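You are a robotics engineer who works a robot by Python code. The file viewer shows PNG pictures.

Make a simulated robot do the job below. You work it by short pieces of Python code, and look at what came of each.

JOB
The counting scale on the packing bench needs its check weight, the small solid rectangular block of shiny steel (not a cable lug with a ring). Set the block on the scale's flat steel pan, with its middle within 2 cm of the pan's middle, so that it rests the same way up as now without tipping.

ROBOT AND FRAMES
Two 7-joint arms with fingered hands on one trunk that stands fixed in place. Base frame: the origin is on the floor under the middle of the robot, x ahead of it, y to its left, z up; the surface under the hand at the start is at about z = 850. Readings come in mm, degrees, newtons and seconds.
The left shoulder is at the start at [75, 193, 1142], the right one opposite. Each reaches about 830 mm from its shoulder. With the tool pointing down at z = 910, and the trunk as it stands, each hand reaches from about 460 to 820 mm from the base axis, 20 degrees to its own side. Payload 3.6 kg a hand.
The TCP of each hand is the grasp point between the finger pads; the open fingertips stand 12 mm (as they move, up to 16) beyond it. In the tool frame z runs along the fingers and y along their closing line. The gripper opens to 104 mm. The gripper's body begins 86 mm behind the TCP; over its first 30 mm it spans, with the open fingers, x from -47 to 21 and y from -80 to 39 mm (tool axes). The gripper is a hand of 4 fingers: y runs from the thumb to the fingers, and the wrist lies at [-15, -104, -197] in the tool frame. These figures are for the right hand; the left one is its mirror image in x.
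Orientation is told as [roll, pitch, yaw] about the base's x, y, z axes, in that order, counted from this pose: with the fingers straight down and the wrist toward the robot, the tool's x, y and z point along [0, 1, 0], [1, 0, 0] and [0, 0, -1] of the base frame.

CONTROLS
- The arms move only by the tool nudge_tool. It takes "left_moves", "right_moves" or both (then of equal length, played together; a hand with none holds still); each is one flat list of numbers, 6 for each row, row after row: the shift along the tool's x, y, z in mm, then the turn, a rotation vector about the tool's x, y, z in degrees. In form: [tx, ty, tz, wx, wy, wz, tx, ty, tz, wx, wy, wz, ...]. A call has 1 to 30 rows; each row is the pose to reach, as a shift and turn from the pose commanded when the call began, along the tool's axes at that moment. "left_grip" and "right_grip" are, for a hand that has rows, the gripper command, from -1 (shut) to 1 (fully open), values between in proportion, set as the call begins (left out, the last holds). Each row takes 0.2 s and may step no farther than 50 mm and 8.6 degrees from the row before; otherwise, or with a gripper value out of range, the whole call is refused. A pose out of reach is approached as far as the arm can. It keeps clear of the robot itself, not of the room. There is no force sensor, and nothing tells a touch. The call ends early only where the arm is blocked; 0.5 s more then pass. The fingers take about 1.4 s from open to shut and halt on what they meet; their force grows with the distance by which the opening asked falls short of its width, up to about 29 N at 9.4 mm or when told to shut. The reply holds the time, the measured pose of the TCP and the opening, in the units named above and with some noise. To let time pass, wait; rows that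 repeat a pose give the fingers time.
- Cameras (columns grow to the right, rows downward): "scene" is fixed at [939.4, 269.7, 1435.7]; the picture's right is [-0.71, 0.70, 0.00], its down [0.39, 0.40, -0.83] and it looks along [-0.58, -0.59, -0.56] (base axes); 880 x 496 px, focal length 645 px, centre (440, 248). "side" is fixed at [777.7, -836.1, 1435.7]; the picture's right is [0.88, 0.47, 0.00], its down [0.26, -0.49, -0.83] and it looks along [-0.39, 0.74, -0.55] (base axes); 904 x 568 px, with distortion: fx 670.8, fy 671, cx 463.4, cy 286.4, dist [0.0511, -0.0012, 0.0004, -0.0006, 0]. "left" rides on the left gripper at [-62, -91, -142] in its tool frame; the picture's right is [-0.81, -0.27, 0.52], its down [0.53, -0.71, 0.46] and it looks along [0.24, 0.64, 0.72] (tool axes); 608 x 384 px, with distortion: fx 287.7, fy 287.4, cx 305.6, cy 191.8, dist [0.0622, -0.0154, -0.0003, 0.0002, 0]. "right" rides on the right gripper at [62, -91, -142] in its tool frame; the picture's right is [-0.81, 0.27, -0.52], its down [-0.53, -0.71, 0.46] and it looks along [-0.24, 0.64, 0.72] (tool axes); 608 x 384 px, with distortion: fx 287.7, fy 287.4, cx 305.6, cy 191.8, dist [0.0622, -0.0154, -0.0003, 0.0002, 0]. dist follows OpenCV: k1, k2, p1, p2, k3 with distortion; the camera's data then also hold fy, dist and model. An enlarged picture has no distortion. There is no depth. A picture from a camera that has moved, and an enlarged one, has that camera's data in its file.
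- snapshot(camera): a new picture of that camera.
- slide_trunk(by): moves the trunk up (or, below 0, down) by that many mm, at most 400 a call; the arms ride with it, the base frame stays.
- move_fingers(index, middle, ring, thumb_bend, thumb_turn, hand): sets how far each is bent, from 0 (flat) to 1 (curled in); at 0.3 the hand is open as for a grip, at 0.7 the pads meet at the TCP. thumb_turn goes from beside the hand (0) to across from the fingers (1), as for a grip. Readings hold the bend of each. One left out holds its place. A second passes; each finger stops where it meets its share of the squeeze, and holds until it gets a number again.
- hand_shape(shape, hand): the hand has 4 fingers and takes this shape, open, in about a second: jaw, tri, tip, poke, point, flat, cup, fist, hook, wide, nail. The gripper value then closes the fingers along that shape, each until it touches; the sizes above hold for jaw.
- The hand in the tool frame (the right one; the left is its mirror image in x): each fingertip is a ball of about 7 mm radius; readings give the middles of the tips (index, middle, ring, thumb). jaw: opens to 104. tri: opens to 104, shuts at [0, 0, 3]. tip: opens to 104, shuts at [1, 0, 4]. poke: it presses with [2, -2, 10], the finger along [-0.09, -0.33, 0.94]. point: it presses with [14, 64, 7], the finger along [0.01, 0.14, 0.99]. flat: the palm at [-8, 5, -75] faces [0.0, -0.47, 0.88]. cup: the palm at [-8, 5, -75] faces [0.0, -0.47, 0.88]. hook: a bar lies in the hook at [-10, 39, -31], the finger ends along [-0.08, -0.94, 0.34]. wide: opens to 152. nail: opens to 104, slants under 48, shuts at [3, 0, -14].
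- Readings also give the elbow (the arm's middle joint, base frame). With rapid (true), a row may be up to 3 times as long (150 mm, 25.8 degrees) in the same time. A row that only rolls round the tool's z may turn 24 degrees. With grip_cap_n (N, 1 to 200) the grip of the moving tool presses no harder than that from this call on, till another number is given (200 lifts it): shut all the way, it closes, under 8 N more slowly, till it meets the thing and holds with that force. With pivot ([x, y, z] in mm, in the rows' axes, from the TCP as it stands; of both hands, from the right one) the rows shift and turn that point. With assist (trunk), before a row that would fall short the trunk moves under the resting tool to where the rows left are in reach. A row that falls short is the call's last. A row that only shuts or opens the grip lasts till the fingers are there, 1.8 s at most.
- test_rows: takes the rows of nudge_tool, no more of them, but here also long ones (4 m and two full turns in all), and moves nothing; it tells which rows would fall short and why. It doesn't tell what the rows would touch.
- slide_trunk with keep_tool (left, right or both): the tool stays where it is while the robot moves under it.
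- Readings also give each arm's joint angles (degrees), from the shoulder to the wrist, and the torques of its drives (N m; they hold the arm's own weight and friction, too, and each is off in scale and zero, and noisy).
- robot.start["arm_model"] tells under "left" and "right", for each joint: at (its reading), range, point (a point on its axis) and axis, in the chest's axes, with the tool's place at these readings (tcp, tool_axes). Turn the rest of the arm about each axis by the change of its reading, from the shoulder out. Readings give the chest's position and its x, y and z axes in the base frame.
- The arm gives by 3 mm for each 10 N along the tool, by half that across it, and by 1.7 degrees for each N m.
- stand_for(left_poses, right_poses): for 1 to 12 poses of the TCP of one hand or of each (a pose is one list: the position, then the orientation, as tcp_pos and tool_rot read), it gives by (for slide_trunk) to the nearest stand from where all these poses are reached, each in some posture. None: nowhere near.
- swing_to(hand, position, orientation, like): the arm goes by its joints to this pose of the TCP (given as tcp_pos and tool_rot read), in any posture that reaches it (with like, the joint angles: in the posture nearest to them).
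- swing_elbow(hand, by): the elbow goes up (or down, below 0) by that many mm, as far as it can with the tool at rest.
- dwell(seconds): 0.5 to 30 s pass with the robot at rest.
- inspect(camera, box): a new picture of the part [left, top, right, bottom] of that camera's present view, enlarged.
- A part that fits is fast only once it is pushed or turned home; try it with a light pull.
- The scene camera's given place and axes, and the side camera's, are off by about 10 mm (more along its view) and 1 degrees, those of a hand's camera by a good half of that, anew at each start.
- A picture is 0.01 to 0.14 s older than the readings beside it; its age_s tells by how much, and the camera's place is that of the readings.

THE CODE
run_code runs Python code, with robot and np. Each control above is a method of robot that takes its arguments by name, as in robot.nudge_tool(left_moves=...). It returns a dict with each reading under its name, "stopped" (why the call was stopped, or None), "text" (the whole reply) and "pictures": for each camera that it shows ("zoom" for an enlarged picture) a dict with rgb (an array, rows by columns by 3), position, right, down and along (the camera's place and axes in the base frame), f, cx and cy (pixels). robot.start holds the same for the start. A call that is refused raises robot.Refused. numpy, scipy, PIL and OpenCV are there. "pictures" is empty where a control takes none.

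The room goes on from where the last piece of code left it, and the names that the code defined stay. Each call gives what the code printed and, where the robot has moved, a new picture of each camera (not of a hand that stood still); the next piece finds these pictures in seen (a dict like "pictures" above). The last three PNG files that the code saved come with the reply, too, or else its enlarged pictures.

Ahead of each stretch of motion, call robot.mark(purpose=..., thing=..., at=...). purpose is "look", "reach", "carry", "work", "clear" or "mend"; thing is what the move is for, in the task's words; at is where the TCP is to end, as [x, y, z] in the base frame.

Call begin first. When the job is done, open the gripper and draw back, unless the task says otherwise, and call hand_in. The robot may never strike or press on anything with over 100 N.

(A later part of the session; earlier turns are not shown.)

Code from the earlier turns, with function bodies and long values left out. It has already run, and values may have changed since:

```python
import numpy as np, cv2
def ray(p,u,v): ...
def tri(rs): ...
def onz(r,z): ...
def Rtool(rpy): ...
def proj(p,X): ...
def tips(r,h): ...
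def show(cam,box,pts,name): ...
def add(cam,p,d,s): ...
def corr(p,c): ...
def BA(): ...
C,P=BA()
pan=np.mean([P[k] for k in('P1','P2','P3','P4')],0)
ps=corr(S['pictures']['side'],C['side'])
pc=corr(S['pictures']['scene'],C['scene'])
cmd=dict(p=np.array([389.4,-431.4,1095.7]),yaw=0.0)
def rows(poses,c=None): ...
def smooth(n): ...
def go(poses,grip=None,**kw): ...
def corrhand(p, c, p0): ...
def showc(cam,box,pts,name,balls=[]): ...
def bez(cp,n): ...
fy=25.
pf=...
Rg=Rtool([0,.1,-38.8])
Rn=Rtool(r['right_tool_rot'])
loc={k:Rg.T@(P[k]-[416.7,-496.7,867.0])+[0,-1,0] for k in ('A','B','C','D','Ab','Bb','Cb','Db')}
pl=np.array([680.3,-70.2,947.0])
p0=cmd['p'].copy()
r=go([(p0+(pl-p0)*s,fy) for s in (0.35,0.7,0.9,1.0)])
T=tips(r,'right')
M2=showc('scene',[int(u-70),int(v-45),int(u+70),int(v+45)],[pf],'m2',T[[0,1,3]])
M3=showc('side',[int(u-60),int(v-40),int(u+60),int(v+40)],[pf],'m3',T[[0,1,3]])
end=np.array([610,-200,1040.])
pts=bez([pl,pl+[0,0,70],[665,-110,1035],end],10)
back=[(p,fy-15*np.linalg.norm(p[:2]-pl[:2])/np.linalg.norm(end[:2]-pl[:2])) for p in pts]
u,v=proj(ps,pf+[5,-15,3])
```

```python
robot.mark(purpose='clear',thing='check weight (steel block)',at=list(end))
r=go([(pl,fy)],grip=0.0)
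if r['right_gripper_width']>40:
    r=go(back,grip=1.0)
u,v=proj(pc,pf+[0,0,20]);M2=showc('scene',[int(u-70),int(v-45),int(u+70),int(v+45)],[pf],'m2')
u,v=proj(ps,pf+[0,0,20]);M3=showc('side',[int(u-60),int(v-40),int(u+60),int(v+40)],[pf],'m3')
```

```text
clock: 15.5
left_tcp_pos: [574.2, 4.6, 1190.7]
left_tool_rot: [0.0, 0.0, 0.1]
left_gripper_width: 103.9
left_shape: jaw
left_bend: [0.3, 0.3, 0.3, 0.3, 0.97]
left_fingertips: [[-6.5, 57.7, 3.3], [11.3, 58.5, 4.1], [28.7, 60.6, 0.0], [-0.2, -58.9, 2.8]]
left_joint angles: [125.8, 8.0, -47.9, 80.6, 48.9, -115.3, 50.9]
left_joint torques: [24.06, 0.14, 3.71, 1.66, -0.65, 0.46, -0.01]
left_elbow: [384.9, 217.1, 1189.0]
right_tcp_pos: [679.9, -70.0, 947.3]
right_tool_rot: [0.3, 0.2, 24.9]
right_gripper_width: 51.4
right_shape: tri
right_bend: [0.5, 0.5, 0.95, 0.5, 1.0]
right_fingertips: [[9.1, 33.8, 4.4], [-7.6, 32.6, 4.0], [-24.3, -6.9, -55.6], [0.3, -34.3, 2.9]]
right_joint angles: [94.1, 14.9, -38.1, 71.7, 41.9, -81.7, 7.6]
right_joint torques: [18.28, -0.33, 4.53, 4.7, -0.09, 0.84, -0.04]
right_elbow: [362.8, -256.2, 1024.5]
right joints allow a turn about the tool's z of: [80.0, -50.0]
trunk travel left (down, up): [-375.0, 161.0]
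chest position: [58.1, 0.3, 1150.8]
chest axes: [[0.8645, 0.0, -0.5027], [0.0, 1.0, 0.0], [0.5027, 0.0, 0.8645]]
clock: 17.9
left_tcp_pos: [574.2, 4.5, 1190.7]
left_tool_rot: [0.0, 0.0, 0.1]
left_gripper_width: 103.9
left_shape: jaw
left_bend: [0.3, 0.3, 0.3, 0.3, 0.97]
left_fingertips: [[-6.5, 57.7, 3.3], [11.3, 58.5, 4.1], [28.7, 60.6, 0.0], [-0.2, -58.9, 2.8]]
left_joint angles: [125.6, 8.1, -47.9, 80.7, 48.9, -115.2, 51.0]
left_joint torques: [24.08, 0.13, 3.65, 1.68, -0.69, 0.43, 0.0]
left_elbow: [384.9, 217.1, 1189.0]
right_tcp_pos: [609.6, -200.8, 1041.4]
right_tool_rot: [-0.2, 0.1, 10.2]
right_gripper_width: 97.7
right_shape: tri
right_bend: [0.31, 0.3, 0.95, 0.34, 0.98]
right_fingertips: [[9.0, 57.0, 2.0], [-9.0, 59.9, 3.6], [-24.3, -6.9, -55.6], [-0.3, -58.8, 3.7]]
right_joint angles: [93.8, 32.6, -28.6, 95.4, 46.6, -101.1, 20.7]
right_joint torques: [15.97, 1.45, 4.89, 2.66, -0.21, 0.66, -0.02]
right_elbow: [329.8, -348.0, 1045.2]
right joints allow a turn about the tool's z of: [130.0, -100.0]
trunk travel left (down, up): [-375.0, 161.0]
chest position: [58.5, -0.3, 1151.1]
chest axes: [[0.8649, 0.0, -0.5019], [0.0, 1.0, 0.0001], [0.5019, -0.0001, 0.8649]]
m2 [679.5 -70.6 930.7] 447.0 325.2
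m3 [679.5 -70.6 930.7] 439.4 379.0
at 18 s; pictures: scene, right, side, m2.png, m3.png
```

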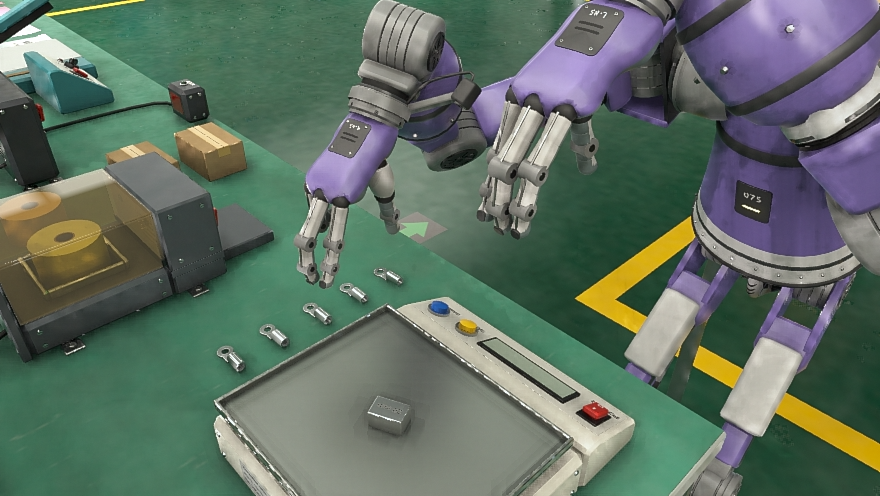

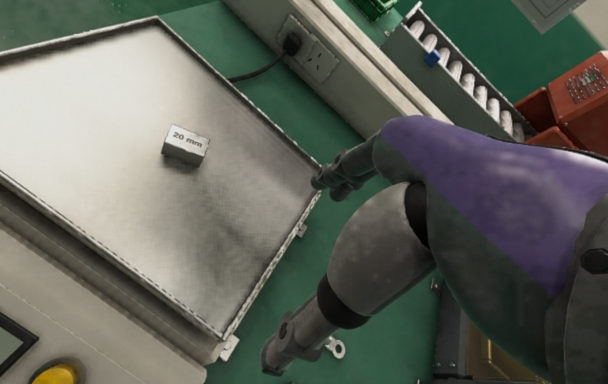

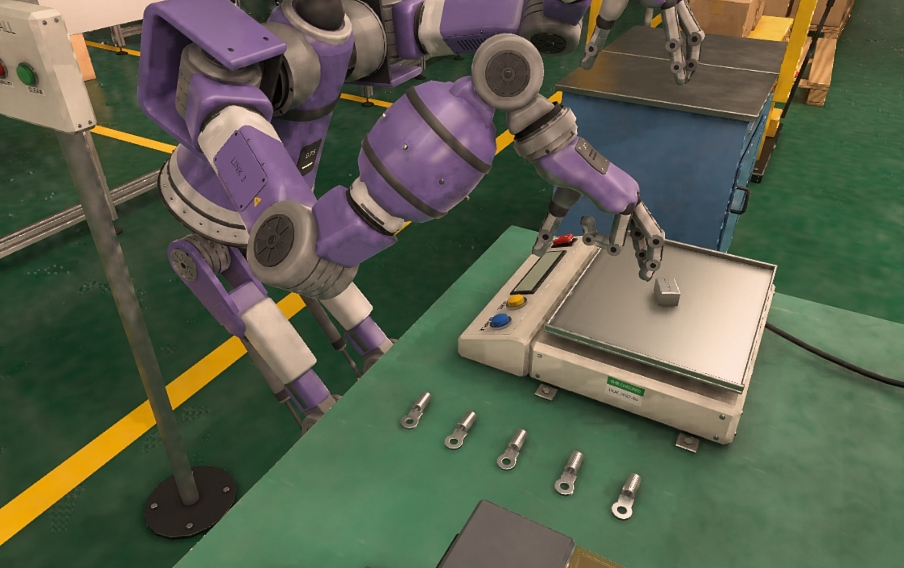

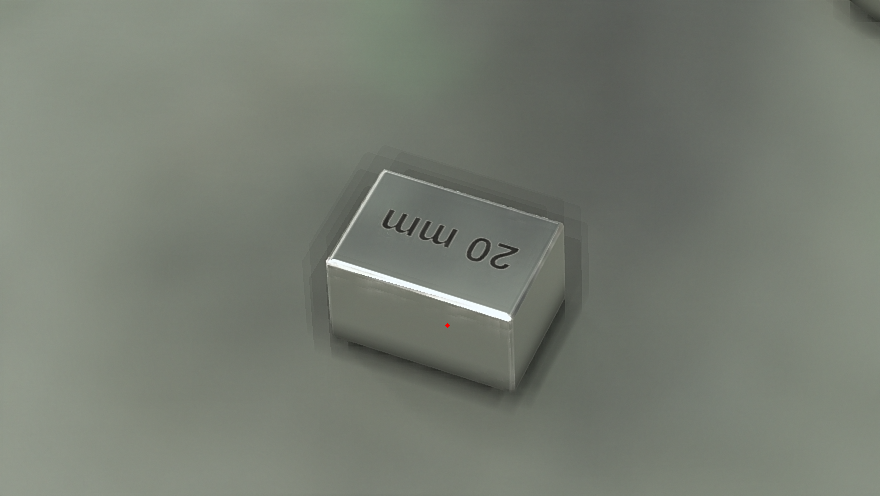

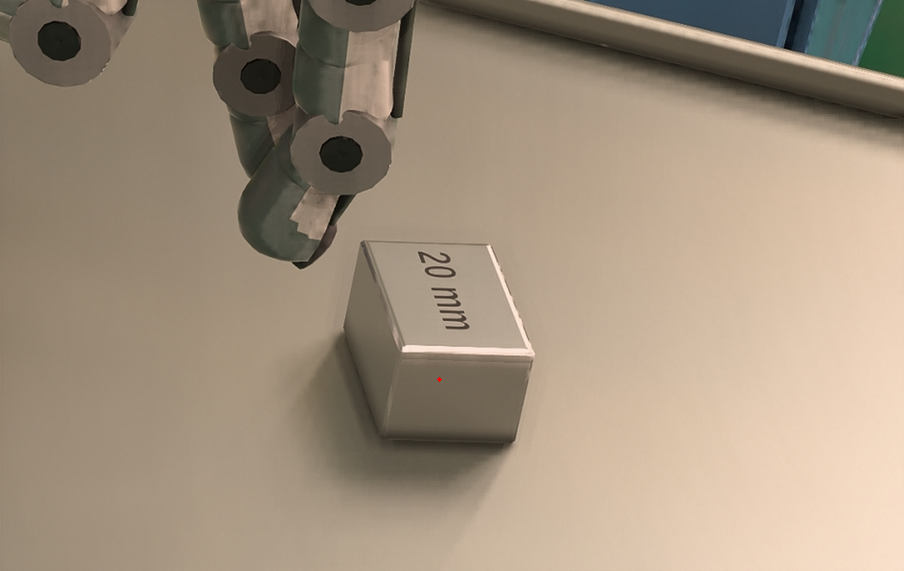

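```python
Q=[tri([ray(M2,*a),ray(M3,*b)])[0] for a,b in [((511,319),(490,244)),((563,223),(362,241)),((385,170),(402,352)),((327,262),(534,355))]]
print(np.round(Q,1));c=np.mean(Q,0);print(c,np.linalg.norm(c[:2]-pan[:2]))
```

```text
[[680.5 -51.4 949.5]
 [659.6 -61.5 949.5]
 [674.9 -93.2 949. ]
 [695.9 -83.4 949.2]]
[677.71142104 -72.38745721 949.3061759 ] 2.5216148239447915
at 18 s; pictures: none, as the robot has not moved
```

Request:
hand_in()

```text
Handed in.
```

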